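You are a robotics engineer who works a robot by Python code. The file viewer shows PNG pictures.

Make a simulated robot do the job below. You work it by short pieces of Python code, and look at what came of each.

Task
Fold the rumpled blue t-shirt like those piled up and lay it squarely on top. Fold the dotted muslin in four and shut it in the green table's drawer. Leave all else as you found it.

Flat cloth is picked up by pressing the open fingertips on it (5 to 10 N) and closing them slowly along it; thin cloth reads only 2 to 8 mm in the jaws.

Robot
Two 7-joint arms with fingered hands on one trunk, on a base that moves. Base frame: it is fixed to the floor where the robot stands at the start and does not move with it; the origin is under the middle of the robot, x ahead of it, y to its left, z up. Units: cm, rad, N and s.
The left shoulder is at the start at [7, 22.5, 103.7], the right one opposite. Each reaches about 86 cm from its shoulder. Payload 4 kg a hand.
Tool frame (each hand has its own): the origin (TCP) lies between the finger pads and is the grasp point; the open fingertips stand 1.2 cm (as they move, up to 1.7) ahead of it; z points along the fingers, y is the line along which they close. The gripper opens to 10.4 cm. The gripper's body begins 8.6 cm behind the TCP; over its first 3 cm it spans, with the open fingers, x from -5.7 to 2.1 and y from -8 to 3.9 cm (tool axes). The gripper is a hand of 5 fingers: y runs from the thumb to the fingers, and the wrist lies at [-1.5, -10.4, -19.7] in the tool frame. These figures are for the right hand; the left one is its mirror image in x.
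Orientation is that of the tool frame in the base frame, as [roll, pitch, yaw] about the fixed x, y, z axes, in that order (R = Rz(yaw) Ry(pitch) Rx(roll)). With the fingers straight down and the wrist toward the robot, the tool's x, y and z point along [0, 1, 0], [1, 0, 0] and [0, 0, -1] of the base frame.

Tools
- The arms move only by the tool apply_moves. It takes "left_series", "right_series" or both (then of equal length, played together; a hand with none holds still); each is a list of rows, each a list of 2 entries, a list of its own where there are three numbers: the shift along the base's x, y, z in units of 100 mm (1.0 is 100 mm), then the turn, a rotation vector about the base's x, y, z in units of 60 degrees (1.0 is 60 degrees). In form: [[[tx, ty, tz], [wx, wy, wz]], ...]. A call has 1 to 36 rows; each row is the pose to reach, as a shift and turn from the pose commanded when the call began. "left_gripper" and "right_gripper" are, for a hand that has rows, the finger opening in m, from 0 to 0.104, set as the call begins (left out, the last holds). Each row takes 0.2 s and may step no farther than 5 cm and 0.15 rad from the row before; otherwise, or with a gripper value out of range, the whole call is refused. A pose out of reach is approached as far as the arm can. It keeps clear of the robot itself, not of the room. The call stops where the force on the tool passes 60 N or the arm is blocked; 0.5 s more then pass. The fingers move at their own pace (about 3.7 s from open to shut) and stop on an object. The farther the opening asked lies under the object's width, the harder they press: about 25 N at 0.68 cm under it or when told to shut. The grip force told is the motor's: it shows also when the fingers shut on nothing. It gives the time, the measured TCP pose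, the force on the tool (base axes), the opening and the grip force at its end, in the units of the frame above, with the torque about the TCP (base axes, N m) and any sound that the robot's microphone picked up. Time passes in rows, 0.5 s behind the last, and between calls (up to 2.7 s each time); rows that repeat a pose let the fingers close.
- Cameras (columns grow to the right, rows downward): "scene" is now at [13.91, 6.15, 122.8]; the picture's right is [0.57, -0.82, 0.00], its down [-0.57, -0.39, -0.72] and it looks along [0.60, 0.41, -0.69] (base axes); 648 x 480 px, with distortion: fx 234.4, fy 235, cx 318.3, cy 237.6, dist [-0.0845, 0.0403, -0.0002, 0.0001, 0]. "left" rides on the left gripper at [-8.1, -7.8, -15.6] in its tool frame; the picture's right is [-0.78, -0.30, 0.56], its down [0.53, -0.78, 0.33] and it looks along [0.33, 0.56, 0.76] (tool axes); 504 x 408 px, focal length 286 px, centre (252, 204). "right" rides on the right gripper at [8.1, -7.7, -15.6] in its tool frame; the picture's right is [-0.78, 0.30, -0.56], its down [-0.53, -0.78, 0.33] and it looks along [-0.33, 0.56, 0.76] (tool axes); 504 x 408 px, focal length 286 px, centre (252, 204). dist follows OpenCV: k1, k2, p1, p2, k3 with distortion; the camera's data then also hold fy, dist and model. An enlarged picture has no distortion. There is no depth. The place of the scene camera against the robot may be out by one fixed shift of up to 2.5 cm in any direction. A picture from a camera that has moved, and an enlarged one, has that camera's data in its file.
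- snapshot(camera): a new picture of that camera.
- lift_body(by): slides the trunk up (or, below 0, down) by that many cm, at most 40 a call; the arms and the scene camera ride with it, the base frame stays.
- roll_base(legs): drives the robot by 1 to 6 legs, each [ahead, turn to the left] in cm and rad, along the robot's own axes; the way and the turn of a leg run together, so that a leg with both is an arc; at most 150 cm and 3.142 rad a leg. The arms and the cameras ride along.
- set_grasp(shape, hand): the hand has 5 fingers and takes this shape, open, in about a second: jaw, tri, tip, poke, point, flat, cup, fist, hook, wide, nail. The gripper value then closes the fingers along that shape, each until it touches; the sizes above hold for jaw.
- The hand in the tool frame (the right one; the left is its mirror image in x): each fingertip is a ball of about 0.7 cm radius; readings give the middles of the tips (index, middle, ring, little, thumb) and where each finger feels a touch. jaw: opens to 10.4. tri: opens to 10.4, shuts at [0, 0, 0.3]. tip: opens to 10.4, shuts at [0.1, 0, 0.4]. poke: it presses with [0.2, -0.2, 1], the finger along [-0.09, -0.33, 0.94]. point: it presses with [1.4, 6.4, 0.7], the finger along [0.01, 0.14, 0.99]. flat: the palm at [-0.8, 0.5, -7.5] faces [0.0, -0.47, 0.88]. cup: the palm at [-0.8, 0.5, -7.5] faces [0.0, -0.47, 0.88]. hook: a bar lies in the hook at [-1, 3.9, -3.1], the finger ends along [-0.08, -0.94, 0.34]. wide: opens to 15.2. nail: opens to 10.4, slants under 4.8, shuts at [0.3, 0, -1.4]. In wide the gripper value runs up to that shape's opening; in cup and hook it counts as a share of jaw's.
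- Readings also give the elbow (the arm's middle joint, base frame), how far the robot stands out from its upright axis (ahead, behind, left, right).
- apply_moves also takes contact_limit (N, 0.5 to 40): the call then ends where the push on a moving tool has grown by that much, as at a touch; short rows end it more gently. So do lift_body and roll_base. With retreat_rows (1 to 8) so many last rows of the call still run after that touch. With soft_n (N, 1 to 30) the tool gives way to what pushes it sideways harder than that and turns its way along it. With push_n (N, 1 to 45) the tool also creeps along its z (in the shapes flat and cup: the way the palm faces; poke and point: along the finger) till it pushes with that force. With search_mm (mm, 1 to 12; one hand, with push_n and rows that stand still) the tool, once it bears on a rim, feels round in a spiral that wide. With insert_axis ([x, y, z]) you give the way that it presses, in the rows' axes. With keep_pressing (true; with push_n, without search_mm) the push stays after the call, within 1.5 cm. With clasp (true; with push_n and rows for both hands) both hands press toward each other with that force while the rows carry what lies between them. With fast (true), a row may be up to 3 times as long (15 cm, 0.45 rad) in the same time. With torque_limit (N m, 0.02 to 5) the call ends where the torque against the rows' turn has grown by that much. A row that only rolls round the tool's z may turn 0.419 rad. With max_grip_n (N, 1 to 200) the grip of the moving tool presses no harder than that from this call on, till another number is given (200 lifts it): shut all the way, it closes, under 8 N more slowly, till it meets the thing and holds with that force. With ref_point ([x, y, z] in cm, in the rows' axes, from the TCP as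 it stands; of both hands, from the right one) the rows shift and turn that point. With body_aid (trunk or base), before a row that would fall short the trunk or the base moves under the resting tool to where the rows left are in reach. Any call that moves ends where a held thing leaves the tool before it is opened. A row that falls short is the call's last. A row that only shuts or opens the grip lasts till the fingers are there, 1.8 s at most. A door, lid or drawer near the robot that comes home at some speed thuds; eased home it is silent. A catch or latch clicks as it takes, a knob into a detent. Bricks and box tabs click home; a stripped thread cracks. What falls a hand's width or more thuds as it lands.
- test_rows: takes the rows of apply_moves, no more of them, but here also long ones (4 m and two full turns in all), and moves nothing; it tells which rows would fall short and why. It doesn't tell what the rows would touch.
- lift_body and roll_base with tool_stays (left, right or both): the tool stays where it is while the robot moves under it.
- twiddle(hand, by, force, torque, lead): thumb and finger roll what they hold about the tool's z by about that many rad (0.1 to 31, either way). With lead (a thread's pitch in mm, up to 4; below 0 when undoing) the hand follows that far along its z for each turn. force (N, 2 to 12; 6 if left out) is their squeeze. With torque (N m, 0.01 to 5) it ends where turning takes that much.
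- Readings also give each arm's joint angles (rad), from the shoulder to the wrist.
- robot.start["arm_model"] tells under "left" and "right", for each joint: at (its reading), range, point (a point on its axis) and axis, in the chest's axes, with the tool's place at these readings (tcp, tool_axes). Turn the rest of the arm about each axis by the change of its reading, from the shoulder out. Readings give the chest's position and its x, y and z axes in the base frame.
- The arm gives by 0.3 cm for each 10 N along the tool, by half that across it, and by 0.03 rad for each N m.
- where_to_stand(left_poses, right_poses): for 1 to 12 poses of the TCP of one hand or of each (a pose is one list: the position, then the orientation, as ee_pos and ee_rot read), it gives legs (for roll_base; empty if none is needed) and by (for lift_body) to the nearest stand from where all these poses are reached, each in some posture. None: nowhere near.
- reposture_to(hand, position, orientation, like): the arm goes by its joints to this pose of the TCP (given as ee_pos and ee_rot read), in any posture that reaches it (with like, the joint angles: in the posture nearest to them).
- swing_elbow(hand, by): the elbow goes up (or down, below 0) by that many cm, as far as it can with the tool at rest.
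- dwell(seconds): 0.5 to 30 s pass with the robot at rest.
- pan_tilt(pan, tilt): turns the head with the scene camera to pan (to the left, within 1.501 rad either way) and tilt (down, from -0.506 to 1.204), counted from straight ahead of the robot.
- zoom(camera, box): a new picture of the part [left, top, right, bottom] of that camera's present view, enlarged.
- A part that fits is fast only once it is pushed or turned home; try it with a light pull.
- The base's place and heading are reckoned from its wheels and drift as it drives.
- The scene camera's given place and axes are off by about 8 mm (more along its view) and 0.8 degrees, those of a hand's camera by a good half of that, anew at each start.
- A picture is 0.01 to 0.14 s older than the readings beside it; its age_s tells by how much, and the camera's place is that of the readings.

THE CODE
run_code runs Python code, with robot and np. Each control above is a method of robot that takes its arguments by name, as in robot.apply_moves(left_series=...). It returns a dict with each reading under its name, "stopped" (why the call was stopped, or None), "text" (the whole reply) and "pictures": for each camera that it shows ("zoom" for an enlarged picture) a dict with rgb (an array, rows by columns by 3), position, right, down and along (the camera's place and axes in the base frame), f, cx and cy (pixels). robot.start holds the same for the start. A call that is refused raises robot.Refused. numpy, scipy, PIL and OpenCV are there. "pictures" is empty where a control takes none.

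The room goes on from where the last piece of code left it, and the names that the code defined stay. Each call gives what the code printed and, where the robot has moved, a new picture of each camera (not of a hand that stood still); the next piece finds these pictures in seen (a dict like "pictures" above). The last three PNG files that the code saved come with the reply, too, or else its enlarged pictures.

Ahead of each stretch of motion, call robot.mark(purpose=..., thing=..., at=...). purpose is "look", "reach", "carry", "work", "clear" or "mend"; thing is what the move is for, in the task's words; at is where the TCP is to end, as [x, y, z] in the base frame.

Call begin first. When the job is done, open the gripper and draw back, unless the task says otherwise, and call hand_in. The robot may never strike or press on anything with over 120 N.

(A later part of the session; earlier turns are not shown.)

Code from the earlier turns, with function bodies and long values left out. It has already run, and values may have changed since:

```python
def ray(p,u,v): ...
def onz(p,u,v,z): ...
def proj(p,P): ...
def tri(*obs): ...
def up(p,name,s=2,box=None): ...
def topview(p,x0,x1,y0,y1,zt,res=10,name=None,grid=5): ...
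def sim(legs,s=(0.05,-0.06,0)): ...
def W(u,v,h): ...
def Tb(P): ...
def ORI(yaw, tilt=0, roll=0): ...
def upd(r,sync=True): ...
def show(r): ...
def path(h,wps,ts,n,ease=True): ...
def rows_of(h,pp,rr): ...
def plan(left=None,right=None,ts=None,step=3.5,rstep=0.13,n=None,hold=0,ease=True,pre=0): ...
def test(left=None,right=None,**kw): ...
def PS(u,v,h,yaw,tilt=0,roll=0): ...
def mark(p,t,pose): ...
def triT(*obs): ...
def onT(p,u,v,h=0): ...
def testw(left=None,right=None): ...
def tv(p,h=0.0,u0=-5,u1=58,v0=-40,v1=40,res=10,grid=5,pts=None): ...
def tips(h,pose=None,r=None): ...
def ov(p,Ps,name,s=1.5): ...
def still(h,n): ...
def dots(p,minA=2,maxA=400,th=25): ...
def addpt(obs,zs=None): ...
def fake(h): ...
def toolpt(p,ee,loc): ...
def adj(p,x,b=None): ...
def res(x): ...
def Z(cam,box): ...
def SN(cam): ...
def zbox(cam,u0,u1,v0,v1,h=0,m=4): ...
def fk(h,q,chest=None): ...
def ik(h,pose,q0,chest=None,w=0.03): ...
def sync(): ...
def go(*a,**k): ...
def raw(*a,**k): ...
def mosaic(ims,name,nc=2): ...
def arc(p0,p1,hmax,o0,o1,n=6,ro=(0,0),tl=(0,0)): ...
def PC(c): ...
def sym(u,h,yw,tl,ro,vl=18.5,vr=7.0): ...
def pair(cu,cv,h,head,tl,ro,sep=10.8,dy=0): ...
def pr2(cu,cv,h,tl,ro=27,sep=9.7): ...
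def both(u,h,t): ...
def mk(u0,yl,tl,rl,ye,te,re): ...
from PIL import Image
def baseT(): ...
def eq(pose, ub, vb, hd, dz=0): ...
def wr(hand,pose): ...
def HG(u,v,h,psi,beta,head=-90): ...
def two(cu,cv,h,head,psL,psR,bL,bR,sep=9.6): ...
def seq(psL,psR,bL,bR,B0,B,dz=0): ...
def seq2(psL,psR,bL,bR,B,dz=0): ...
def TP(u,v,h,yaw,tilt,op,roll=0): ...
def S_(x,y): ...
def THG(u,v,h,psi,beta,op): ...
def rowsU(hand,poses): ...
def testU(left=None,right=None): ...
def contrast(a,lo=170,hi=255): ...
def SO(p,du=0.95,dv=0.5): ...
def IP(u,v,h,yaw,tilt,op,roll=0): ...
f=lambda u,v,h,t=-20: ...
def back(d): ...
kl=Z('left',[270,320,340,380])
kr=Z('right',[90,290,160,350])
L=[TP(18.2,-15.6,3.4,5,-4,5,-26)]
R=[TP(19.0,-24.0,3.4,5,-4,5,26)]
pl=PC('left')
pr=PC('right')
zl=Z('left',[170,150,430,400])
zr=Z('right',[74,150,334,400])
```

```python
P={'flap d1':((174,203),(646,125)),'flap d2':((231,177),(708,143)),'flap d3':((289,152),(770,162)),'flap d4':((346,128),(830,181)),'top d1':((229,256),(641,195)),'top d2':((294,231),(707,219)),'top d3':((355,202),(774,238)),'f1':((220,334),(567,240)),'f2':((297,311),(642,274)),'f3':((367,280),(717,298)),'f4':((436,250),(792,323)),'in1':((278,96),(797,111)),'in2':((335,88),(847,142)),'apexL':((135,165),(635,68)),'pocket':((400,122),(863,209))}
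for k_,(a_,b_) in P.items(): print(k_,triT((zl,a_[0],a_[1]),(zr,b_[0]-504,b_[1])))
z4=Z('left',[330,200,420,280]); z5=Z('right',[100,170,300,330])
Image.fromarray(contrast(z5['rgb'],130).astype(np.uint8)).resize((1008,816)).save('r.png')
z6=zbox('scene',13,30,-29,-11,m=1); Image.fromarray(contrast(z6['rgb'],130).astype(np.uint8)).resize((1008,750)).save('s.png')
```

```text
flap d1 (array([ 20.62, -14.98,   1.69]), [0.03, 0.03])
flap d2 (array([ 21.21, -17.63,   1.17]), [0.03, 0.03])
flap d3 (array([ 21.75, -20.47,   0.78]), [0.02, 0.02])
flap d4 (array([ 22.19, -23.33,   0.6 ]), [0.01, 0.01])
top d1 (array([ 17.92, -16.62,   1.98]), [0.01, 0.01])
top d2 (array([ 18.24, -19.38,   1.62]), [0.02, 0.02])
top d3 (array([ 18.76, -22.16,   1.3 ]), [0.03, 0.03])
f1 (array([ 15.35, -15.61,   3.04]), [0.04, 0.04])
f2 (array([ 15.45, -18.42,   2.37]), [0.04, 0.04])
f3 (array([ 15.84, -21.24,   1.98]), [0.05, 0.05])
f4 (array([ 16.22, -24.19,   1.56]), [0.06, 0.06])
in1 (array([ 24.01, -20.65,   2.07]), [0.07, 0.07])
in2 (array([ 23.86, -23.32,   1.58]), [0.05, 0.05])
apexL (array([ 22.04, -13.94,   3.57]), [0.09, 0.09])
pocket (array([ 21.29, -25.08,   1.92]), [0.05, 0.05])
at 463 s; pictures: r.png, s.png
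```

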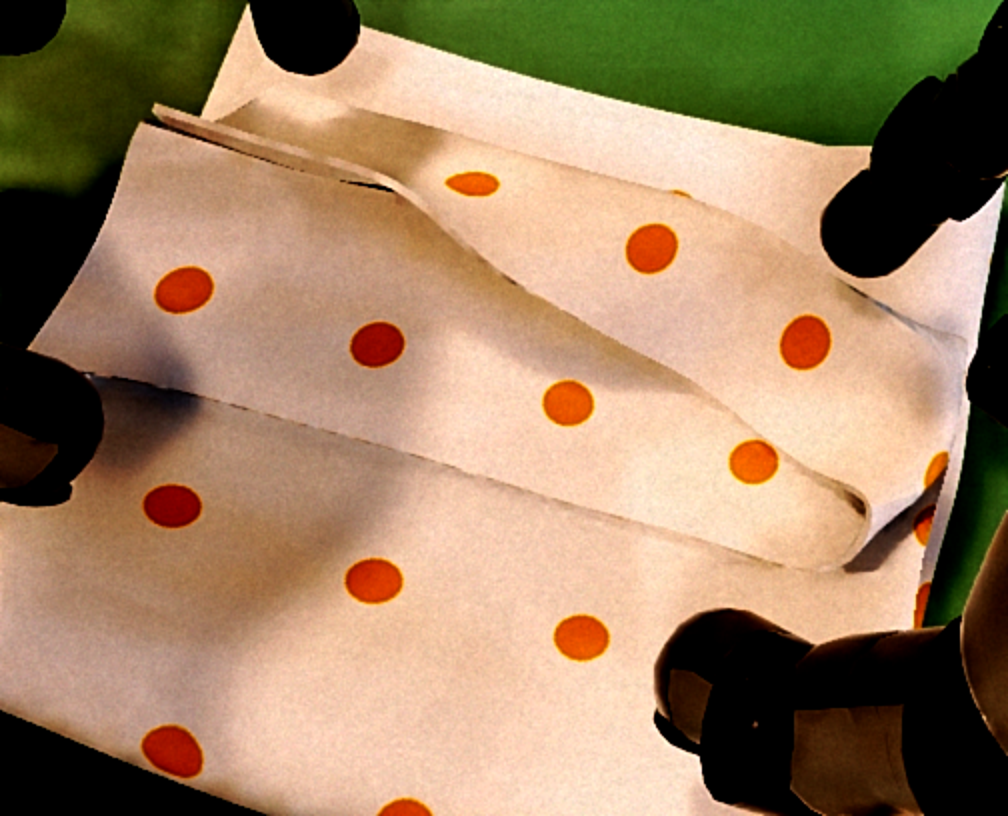

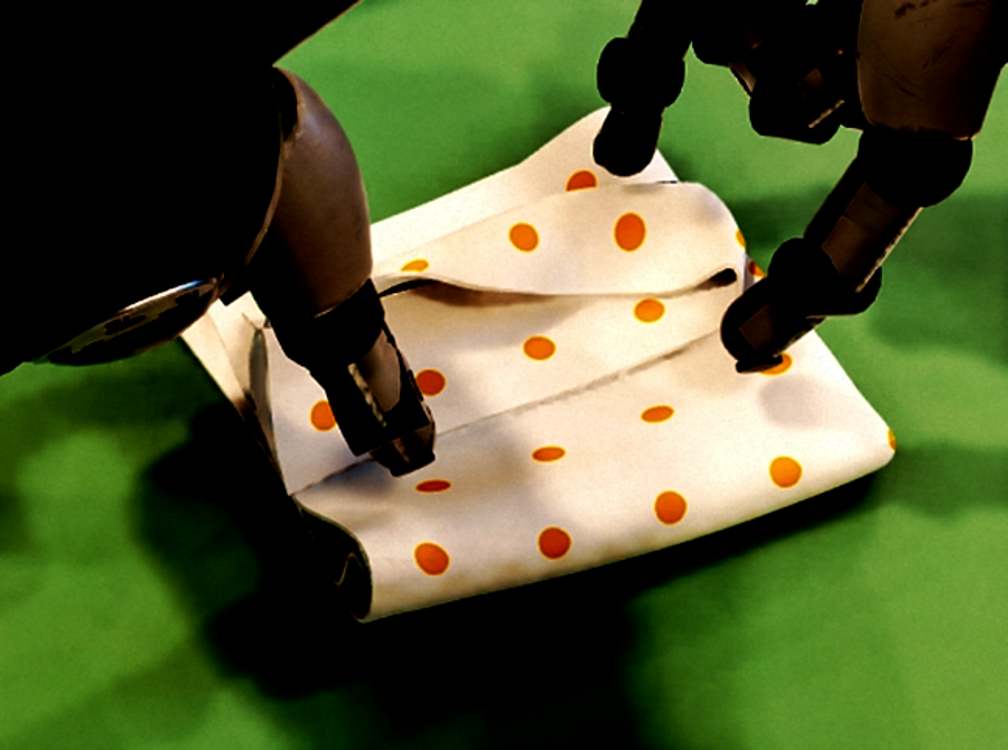

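```python
print(baseT())
Lx=[PS(19,-17,7,5,0,-20),PS(16.2,-20.3,1,5,3,-12),PS(16,-20,15,0,0,-12),PS(-10,-23,8,-70,0,-5),PS(-11,-22,2,-85,0,0),PS(-11,-11,-8.5,-85,-20,0),PS(-11,-8,6,-85,0,0),PS(-5,15,12,-60,0,-10)]
for yw,tl in ((0,75),(15,70),(25,65)):
    Rx=[PS(18,-27,9,5,0,26),PS(-7,-20,3,yw,45,8),PS(0.3,-16.6,-7,yw,tl),PS(-23,-16.6,-7,yw,tl),PS(-23,-16.6,-7,yw,tl),PS(-23,-16.6,-7,yw,tl),PS(-23,-16.6,-7,yw,tl),PS(0.3,-16.6,-7,yw,tl)]
    print(yw,tl); testU(left=Lx,right=Rx)
```

```text
(np.float64(-38.76974171582905), np.float64(7.26939662474847), np.float64(-15.412564689019145))
0 75
left hand would fall short: row 8 (row 8: joint 4 at its end (1 is at the shoulder); short by 8.6 cm and 0.157 rad; the last pose is in reach with the trunk moved by 5.0 cm; with body_aid the robot looks for a place from which the rows are in reach)
15 70
left hand would fall short: row 8 (row 8: joint 4 at its end (1 is at the shoulder); short by 8.6 cm and 0.157 rad; the last pose is in reach with the trunk moved by 5.0 cm; with body_aid the robot looks for a place from which the rows are in reach)
25 65
left hand would fall short: row 8 (row 8: joint 4 at its end (1 is at the shoulder); short by 8.6 cm and 0.157 rad; the last pose is in reach with the trunk moved by 5.0 cm; with body_aid the robot looks for a place from which the rows are in reach)
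at 463 s; pictures: scene
```

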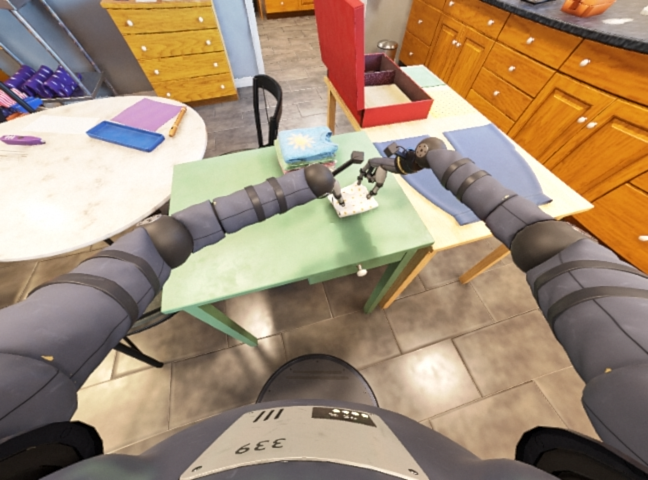

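```python
L=[PS(20.5,-15.5,7,5,-2,-25),PS(18,-17.5,7,5,1,-18),PS(16.4,-20.0,5.5,6,3,-10)]
R=[PS(19,-26,8.5,5,2,26),PS(-4,-23,6,12,38,14),PS(-7,-18.5,-5.5,15,68,0)]
mark('reach',"green table's drawer: knob",PS(0.3,-16.6,-7,15))
r=go(left=L,right=R,ts=[0.7,2.2,3.2],lg=2.6)
r=robot.set_grasp(shape='tri',hand='right'); upd(r); show(r); sync()
pr=PC('right'); ps=PC('scene')
Image.fromarray(pr['rgb']).resize((1008,816)).save('r.png')
zs=zbox('scene',-10,6,-36,3,h=-6); Image.fromarray(zs['rgb']).resize((972,720)).save('s.png')
t=tips('right'); print([Tb(x) for x in t])
```

```text
t=468.9 stopped=None
 left: T[ 16.4  -20.     5.52] F[0.2, -0.8, 1.2] w=2.47 g=0.0 q=[ 1.15 -0.09 -1.51  1.17  0.42 -1.41  1.78] elb=[ 1.49 14.54 27.2 ]
 right: T[ -6.91 -18.46  -5.48] F[-0.2, -2.7, 2.7] w=5.03 g=0.1 q=[-0.41  0.48 -0.39  1.47  0.12  0.93  0.16] elb=[-51.42 -27.35  12.6 ]
  > left joints allow a turn about the tool's z of: [1.222, -0.524]
  > right joints allow a turn about the tool's z of: [1.396, -2.094]
t=469.8 stopped=None
 left: T[ 16.4  -19.99   5.52] F[0.2, -0.8, 1.2] w=2.47 g=0.1 q=[ 1.15 -0.09 -1.51  1.17  0.42 -1.41  1.78] elb=[ 1.49 14.54 27.2 ]
 right: T[ -6.93 -18.47  -5.49] F[-0.2, -2.8, 2.7] w=10.12 g=0.0 q=[-0.41  0.48 -0.39  1.47  0.12  0.93  0.16] elb=[-51.42 -27.35  12.6 ]
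[array([ -4.8 , -17.06,  -0.29]), array([ -4.31, -18.69,  -0.8 ]), array([-11.45, -22.2 ,  -4.06]), array([-11.86, -23.53,  -3.93]), array([ -8.87, -19.07, -11.05])]
at 470 s; pictures: scene, right, left, r.png, s.png
```

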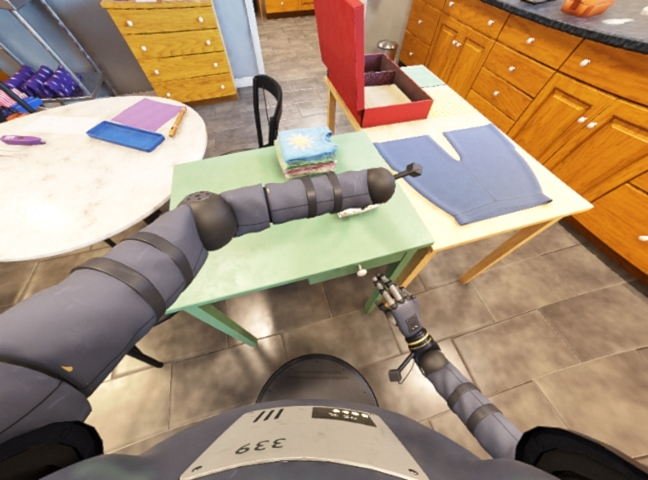

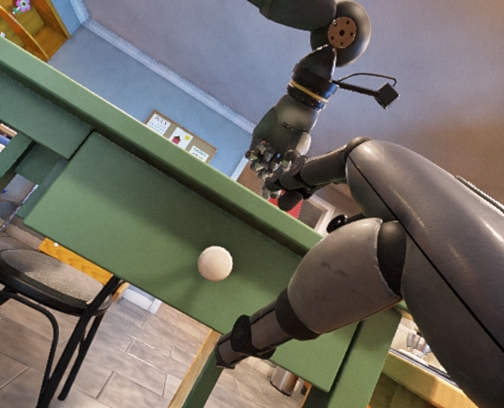

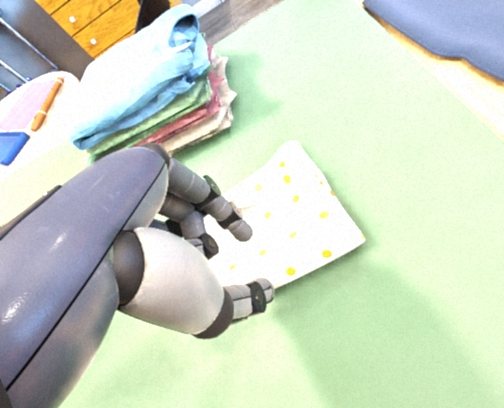

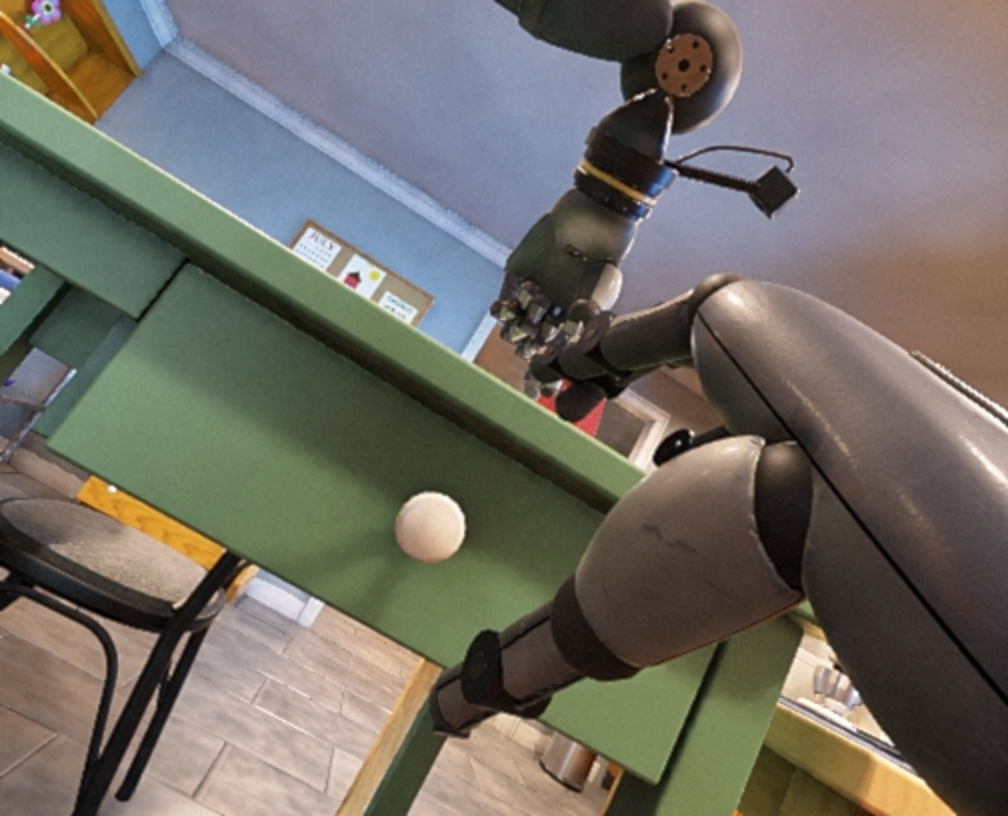

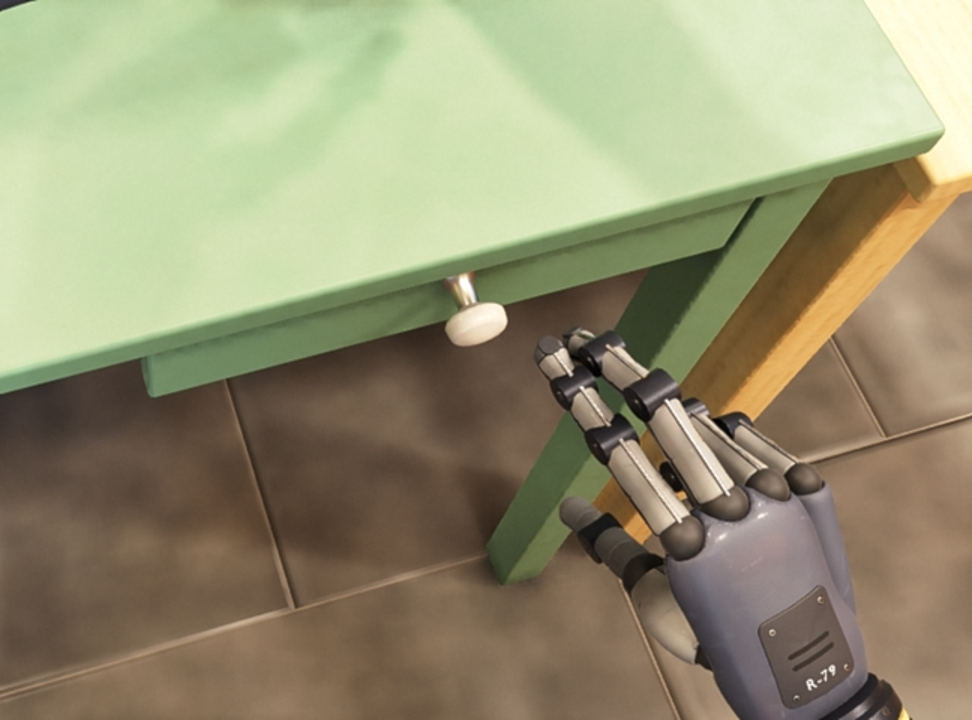

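```python
zso=SO(zs,0.85,0.55)
print('knob', triT((pr,215.3,263.5),(zso,476/1.5,324/1.5)))
print('knob 3', triT((pr,215.3,263.5),(kl,229,221),(kr,758-504,221)))
print('front BL', triT((pr,23.5,222.5),(zso,156/1.5,396/1.5)))
print('front BR', triT((pr,328,391),(zso,724/1.5,247/1.5)))
def onU(p,x,y,u):
    a=np.array(onT(p,x,y,0.0)); c=Tb(np.array(p['position'])); d=a-c; return c+d*(u-c[0])/d[0]
for nm,xy in dict(TL=(94,132),BL=(23.5,222.5),BR=(328,391)).items(): print(nm,onU(pr,*xy,3.3))
print('slab underside edge',onU(pr,200,181,0.1),'slab top edge',onU(pr,213,167,0.1))
```

```text
knob (array([ -0.08, -16.66,  -7.75]), [0.16, 0.16])
knob 3 (array([ -0.31, -16.62,  -7.64]), [0.19, 0.14, 0.23])
front BL (array([  2.2 ,  -1.06, -12.54]), [0.09, 0.09])
front BR (array([  2.47, -32.63, -13.05]), [0.15, 0.15])
TL [ 3.3  -0.53 -2.53]
BL [  3.3   -0.44 -12.77]
BR [  3.3  -33.35 -13.19]
slab underside edge [  0.1  -11.92  -2.03] slab top edge [  0.1  -12.24  -0.27]
at 470 s; pictures: none, as the robot has not moved
```

```python
R=[PS(-5.5,-17.3,-7.4,9,79,0),PS(-3.2,-16.8,-7.7,7,81,0),PS(0.25,-16.5,-7.7,6,81,0)]
L=[PS(16.2,-20,4.5,6,3,-9),PS(16.15,-20,3.2,6,3,-8),PS(16.1,-20,1.5,6,3,-8)]
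mark('reach',"green table's drawer: knob",R[-1])
r=go(left=L,right=R,ts=[2,3,4],n=13,rg=4.8)
pr=PC('right'); a=Z('right',[170,170,350,330]); t=tips('right'); print([Tb(x) for x in t[[0,1,4]]])
r=raw(['right'],6,rg=0,max_grip_n=25)
b_=Z('right',[170,170,350,330]); t=tips('right'); print([Tb(x) for x in t[[0,1,4]]])
zs=zbox('scene',-6,3,-22,-11,h=-7)
mosaic([Image.fromarray(a['rgb']),Image.fromarray(b_['rgb']),Image.fromarray(zs['rgb']).resize((504,374))],'m.png')
```

```text
t=472.8 stopped=None
 left: T[ 16.14 -19.96   1.48] F[0.0, -0.4, 0.4] w=2.47 g=0.0 q=[ 1.09 -0.15 -1.54  1.04  0.39 -1.37  1.77] elb=[-0.03 13.14 25.7 ]
 right: T[  0.24 -16.51  -7.76] F[-1.9, -2.4, 4.2] w=4.78 g=0.0 q=[-0.13  0.18 -0.39  0.99  0.1   1.26  0.05] elb=[-41.54 -20.49   8.  ]
  > left joints allow a turn about the tool's z of: [1.222, -0.349]
  > right joints allow a turn about the tool's z of: [1.571, -2.094]
[array([  1.08, -15.47,  -4.77]), array([  1.19, -17.29,  -4.71]), array([  0.11, -16.54, -10.98])]
t=475.6 stopped=None
 left: T[ 16.22 -19.97   1.43] F[-0.1, 0.1, 0.8] w=2.47 g=0.1 q=[ 1.09 -0.15 -1.54  1.04  0.39 -1.37  1.77] elb=[-0.03 13.14 25.7 ]
 right: T[  0.54 -16.48  -7.87] F[5.7, -0.2, 4.5] w=1.51 g=25.3 q=[-0.12  0.18 -0.39  0.98  0.1   1.26  0.04] elb=[-41.33 -20.42   7.9 ]
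  > right joints allow a turn about the tool's z of: [1.571, -2.094]
  right_touch: [[0.73, 1.36, -0.5], [-0.66, 0.99, 0.53], None, None, [0.1, -1.13, -0.07]]
[array([  0.88, -15.48,  -6.67]), array([  1.08, -17.32,  -6.49]), array([  0.41, -16.44,  -9.4 ])]
at 476 s; pictures: scene, right, left, m.png
```

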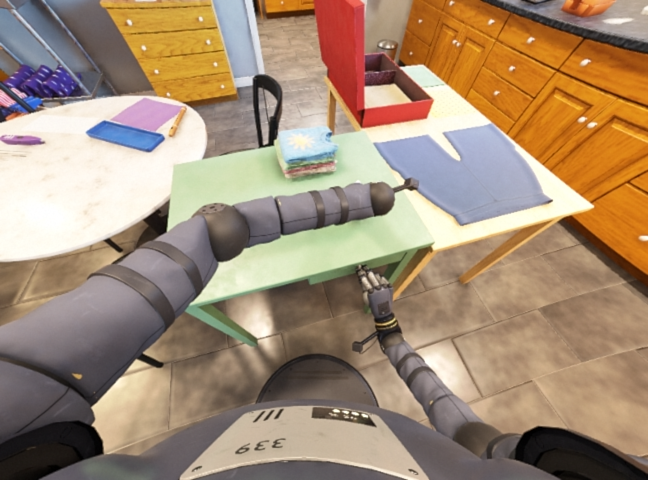

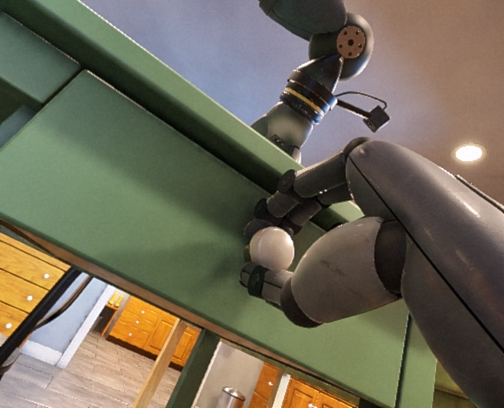

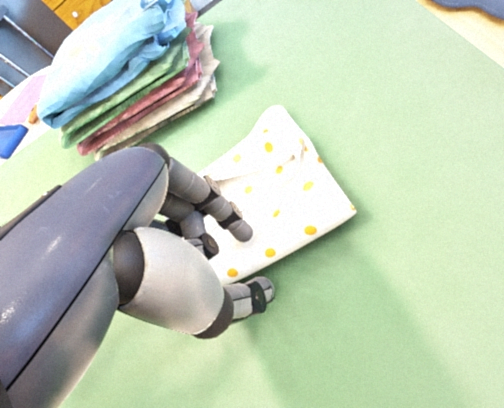

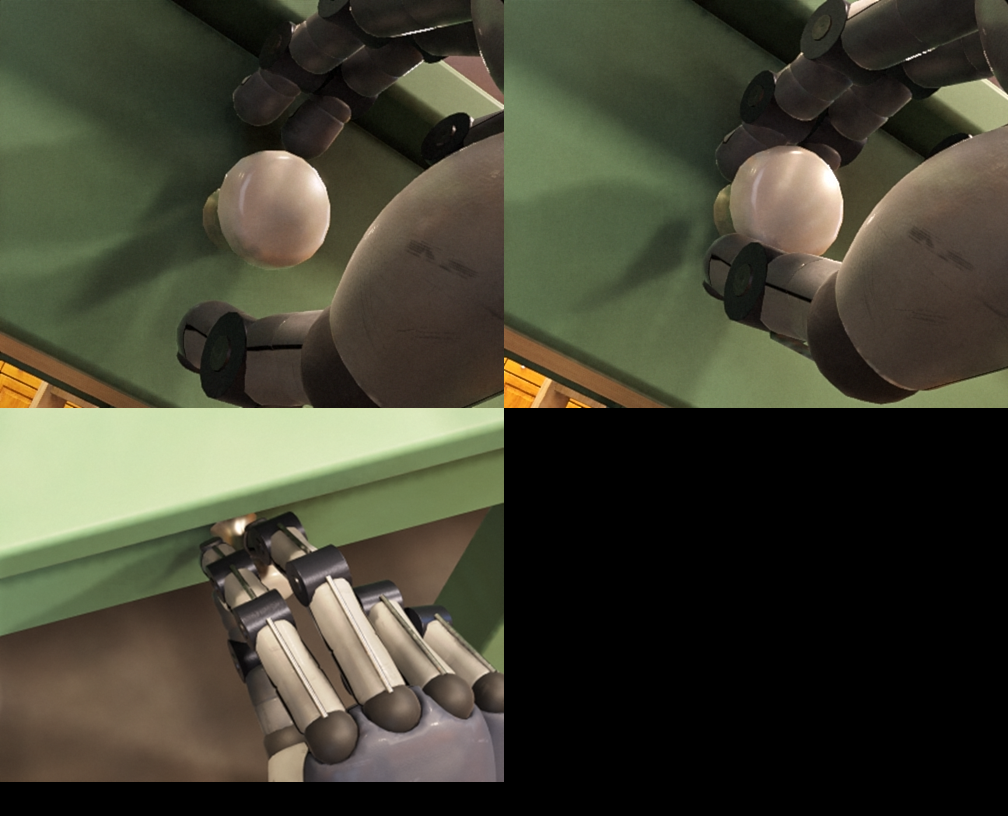

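```python
p=PS(-22.3,-16.7,-7.8,6,81,0)
mark('work',"green table's drawer: pull it open",p)
r=go(right=[p],n=24,contact_limit=28,soft_n=6)
print(r['text'][-600:])
zs=zbox('scene',-27,6,-38,4,h=-6); Image.fromarray(zs['rgb']).resize((1296,962)).save('s.png')
```

```text
t=485.2 stopped=None
 left: T[ 16.29 -20.01   1.35] F[-0.8, -1.0, 1.1] w=2.47 g=0.0 q=[ 1.09 -0.15 -1.54  1.04  0.39 -1.37  1.77] elb=[-0.03 13.14 25.7 ]
 right: T[-21.87 -16.8   -7.86] F[13.3, -1.3, -1.3] w=1.46 g=25.2 q=[-0.58  0.3  -0.34  1.12  0.12  1.59  0.01] elb=[-55.42 -20.71  12.9 ]
  > right joints allow a turn about the tool's z of: [5.76, -5.934]
  right_touch: [[0.69, 1.31, -0.4], [-0.71, 0.99, 0.15], None, None, [0.01, -1.11, -0.14]]
3], [-2.63, -0.52, -6.47], [-3.71, -0.66, -7.03], [0.06, -1.53, 0.12]]
right_touch: [[0.69, 1.31, -0.4], [-0.71, 0.99, 0.15], -, -, [0.01, -1.11, -0.14]]
right_joint angles: [-0.578, 0.304, -0.344, 1.124, 0.12, 1.593, 0.014]
right_elbow: [4.0, 21.9, 97.1]
right joints allow a turn about the tool's z of: [5.76, -5.934]
trunk travel left (down, up): [-74.2, 19.8]
robot x, y, heading: [16.49, 51.98, -0.126]
stands out: [65.0, 27.0, 31.0, 39.0]
chest position: [16.82, 52.2, 124.72]
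chest axes: [[0.9923, -0.1241, -0.0022], [0.1241, 0.9923, 0.0001], [0.0022, -0.0004, 1.0]]
head pan, tilt: [0.0, 1.0]
at 485 s; pictures: scene, right, s.png
```

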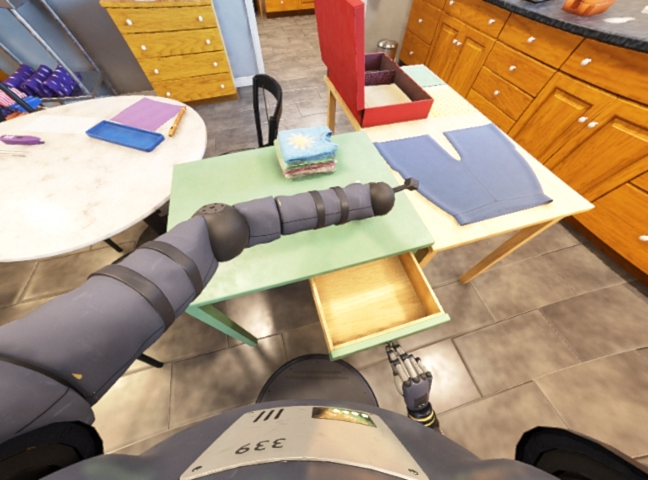

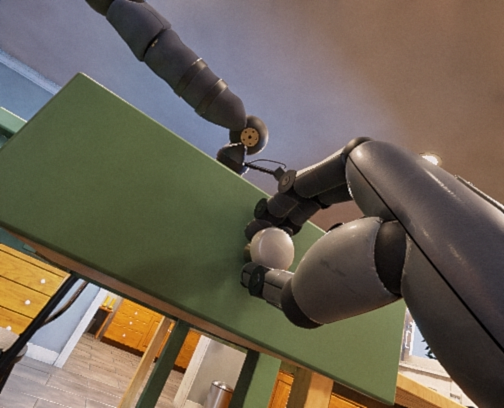

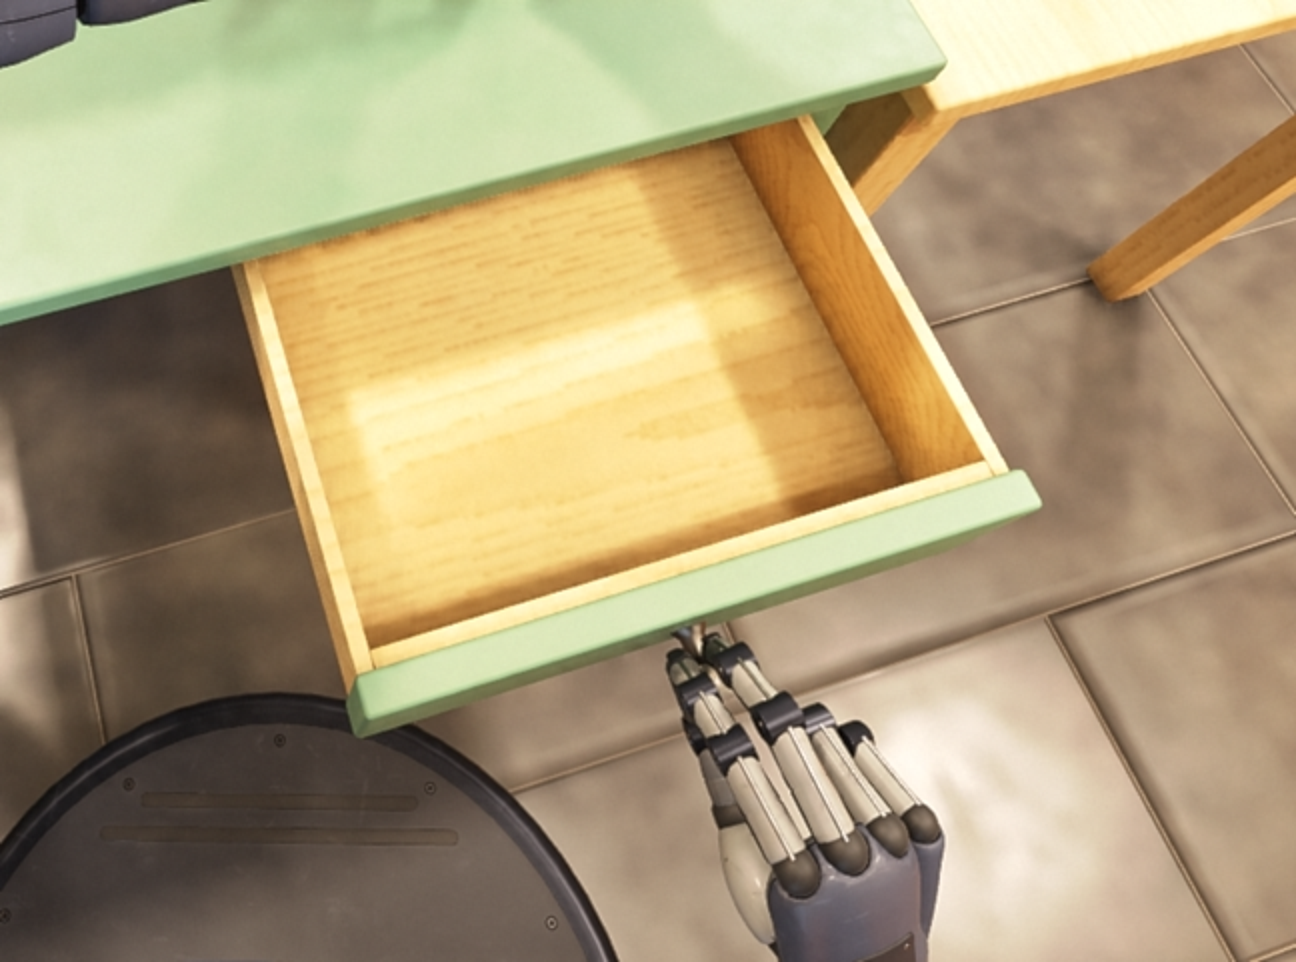

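```python
zso=SO(zs,0.85,0.55)
for nm,xy,h in (('rim FL',(371,650),-3.3),('rim FR',(985,462),-3.3),('rim left back',(260,262),-3.3),('floor right a',(902,483),-11.7),('floor right b',(728,138),-11.7),('front top L',(358,695),-2.6)):
    print(nm,onT(zso,xy[0]/2,xy[1]/2,h))
print([ (h,onT(zso,902/2,483/2,h).round(1)) for h in (-10.5,-11,-11.5,-12)])
p=PS(16.2,-20,1.1,6,3,-8)
mark('reach','dotted muslin: folded edge',p)
r=raw(['left'],8,lg=0,push_n=8,max_grip_n=20)
t=tips('left'); print([Tb(x) for x in t[[0,4]]], np.linalg.norm(t[0]-t[4]))
a=Z('left',[170,90,400,330]); Image.fromarray(contrast(a['rgb'],60).astype(np.uint8)).resize((1008,816)).save('l.png')
```

```text
rim FL [-17.7   -1.92  -3.3 ]
rim FR [-17.61 -31.12  -3.3 ]
rim left back [ 0.41 -1.82 -3.3 ]
floor right a [-16.59 -31.26 -11.7 ]
floor right b [  4.01 -31.34 -11.7 ]
front top L [-19.24  -0.84  -2.6 ]
[(-10.5, array([-16.7, -30.7, -10.5])), (-11, array([-16.7, -30.9, -11. ])), (-11.5, array([-16.6, -31.2, -11.5])), (-12, array([-16.6, -31.4, -12. ]))]
t=488.4 stopped=None
 left: T[ 16.35 -20.07   1.08] F[0.1, 0.8, 7.7] w=0.0 g=19.7 q=[ 1.09 -0.15 -1.54  1.03  0.38 -1.36  1.77] elb=[-0.25 12.97 25.5 ]
 right: T[-21.95 -16.78  -7.85] F[12.8, -1.9, -1.4] w=1.46 g=24.7 q=[-0.58  0.3  -0.34  1.12  0.12  1.59  0.01] elb=[-55.43 -20.81  12.9 ]
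  > left joints allow a turn about the tool's z of: [1.222, -0.349]
  right_touch: [[0.69, 1.29, -0.33], [-0.68, 0.99, 0.15], None, None, [-0.01, -1.27, -0.13]]
[array([ 16.81, -20.24,   0.75]), array([ 15.52, -20.11,   0.7 ])] 1.2899999999999983
at 488 s; pictures: scene, left, l.png
```

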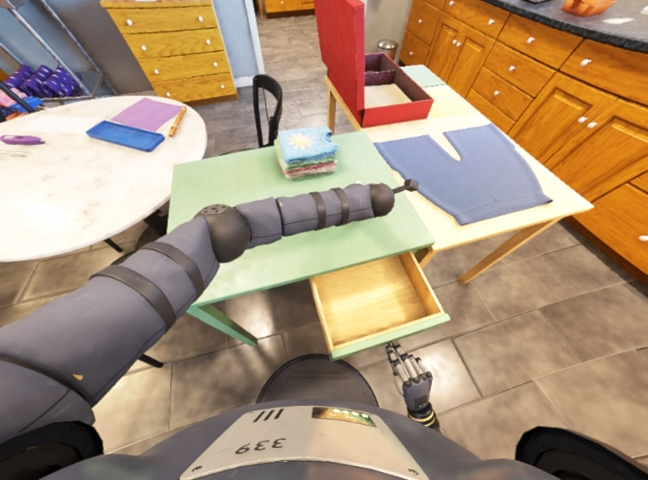

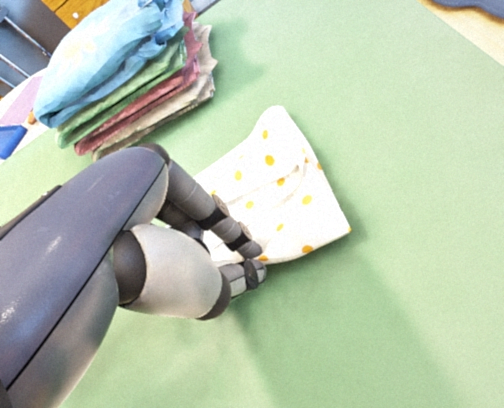

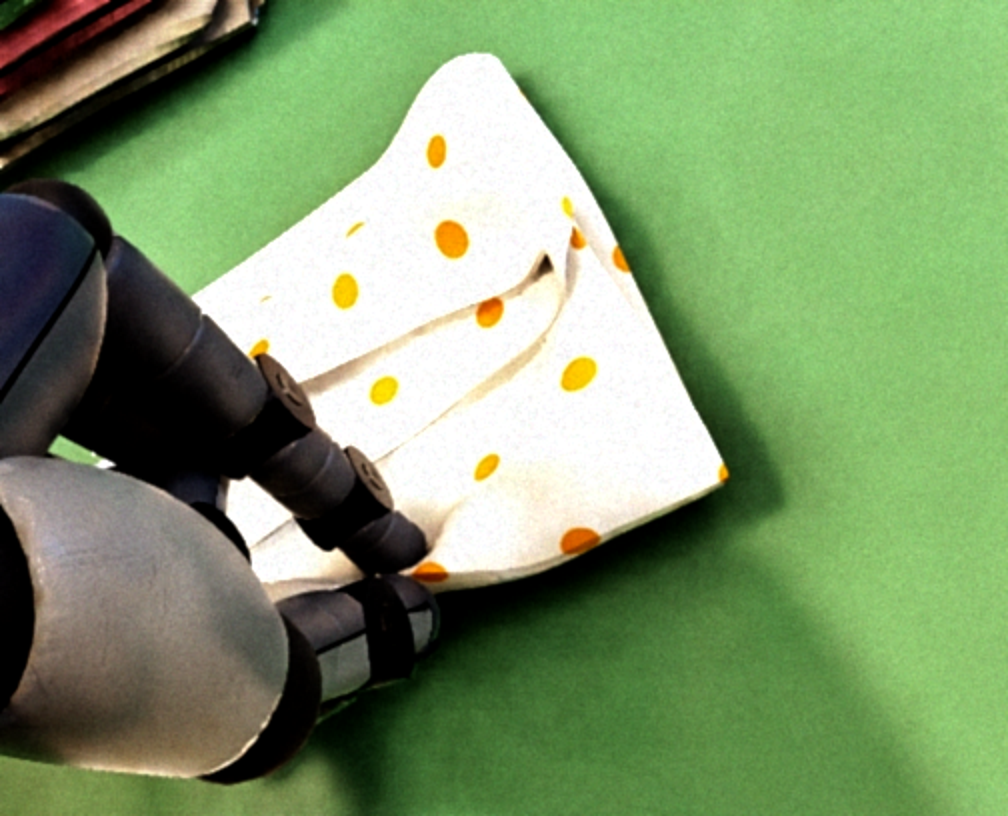

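```python
L=[PS(17,-20,6,4,2,-8),PS(16,-20.5,14.5,-8,0,-8),PS(6,-22,15,-50,0,-6),PS(-8,-23,11,-82,0,-2)]
mark('carry','dotted muslin: into the drawer',PS(-8.8,-11,-9,-85))
r=go(left=L,ts=[1,2.3,3.6,5],n=22)
pl=PC('left'); Image.fromarray(pl['rgb']).resize((1008,816)).save('l.png')
zs=zbox('scene',-20,8,-34,-8,h=4); Image.fromarray(zs['rgb']).resize((1296,962)).save('s.png')
pr=PC('right'); Image.fromarray(pr['rgb']).resize((1008,816)).save('r.png')
```

```text
t=494.6 stopped=None
 left: T[ -8.16 -22.93  10.86] F[0.4, -0.7, -0.8] w=0.0 g=19.9 q=[ 1.3  -0.02 -1.63  1.72  0.93 -1.02  0.7 ] elb=[ 3.99 16.5  31.6 ]
 right: T[-21.97 -16.79  -7.85] F[11.4, -1.6, -0.8] w=1.46 g=24.6 q=[-0.58  0.3  -0.34  1.12  0.12  1.59  0.01] elb=[-55.53 -20.8   13.  ]
  > left joints allow a turn about the tool's z of: [1.571, -1.222]
  right_touch: [[0.72, 1.33, -0.43], [-0.71, 1.01, 0.17], None, None, [0.07, -1.22, -0.05]]
at 496 s; pictures: scene, left, l.png, s.png, r.png
```

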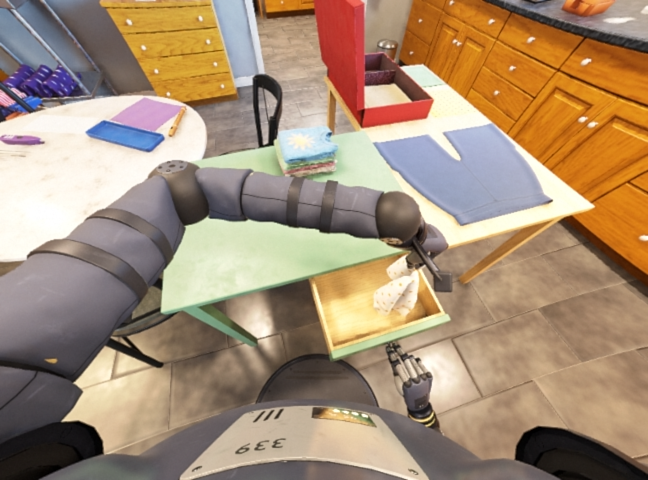

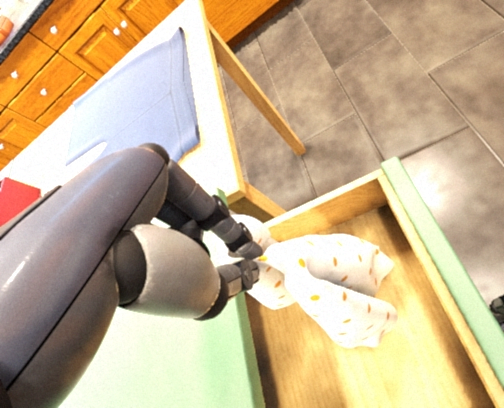

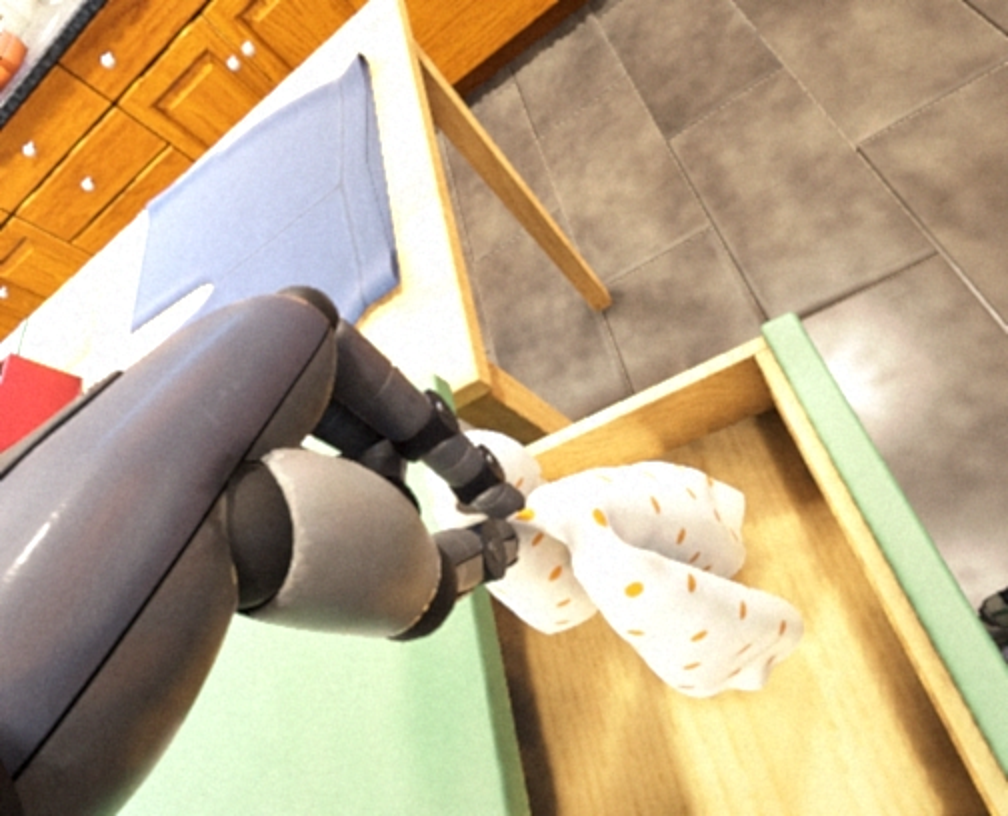

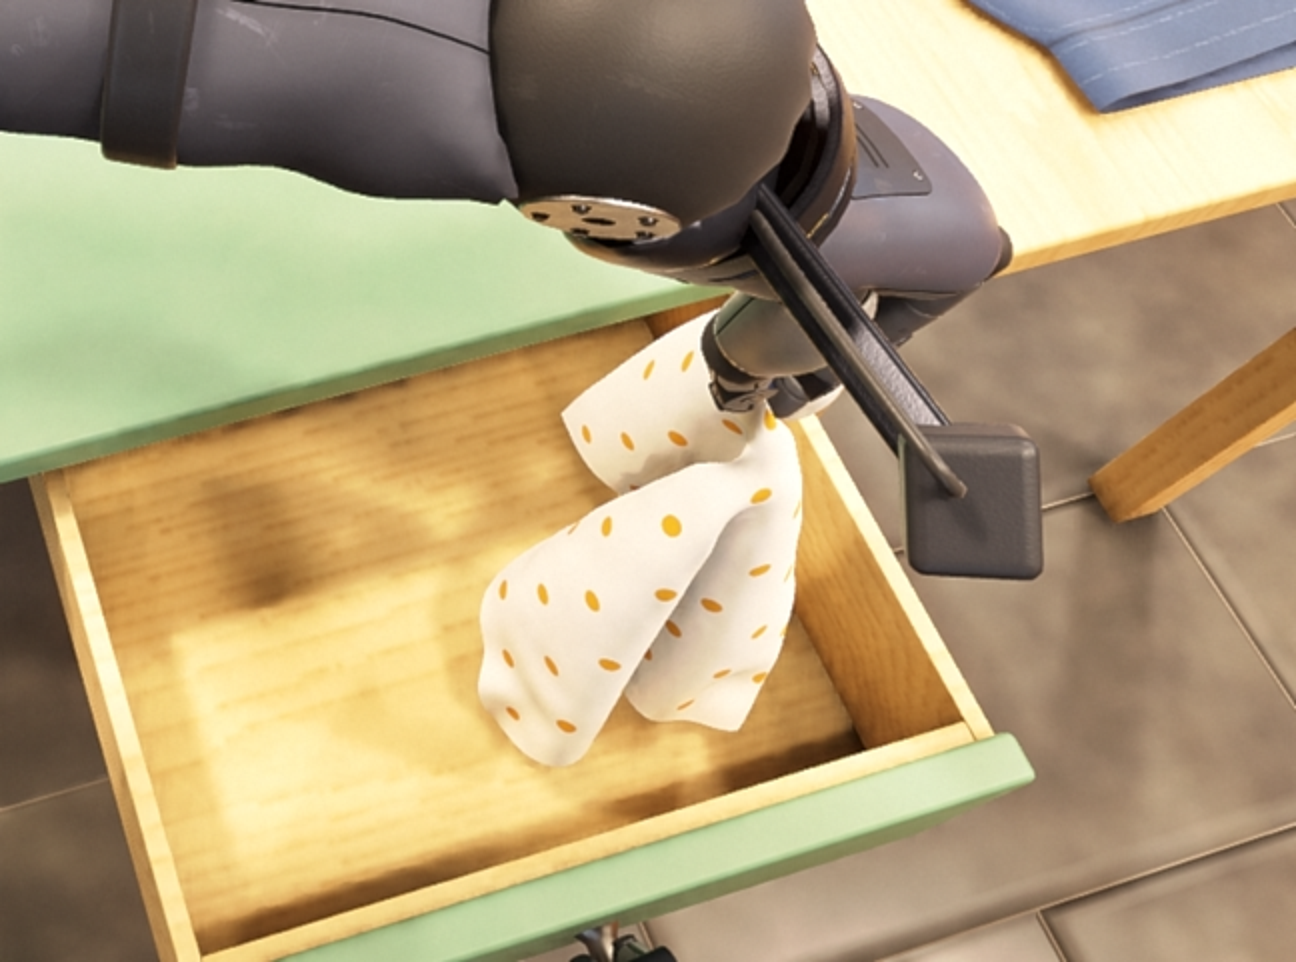

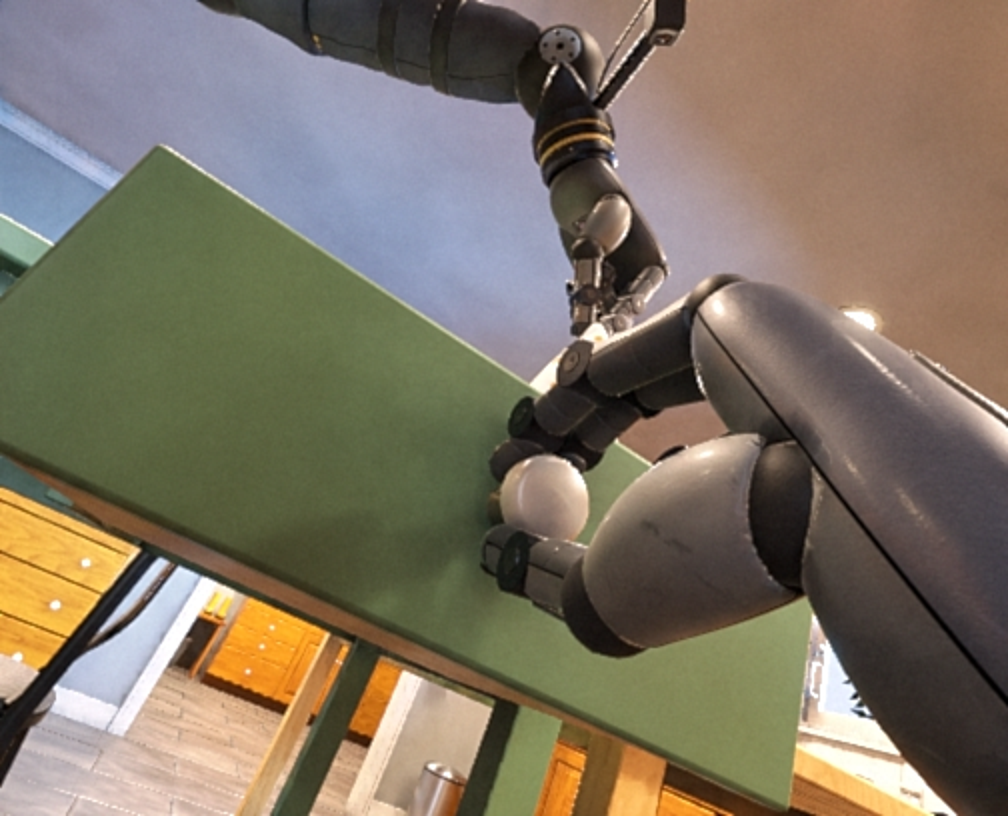

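```python
zl=Z('left',[220,200,420,365]); Image.fromarray(contrast(zl['rgb'],120).astype(np.uint8)).resize((1008,816)).save('l.png')
zs=zbox('scene',-16,0,-29,-16,h=3,m=1); Image.fromarray(contrast(zs['rgb'],120).astype(np.uint8)).resize((1296,962)).save('s.png')
t=tips('left'); print([Tb(x) for x in t[[0,4]]], np.linalg.norm(t[0]-t[4]))
```

```text
[array([ -8.35, -23.22,  10.48]), array([ -7.79, -22.13,  10.69])] 1.2421352583354204
at 499 s; pictures: l.png, s.png
```

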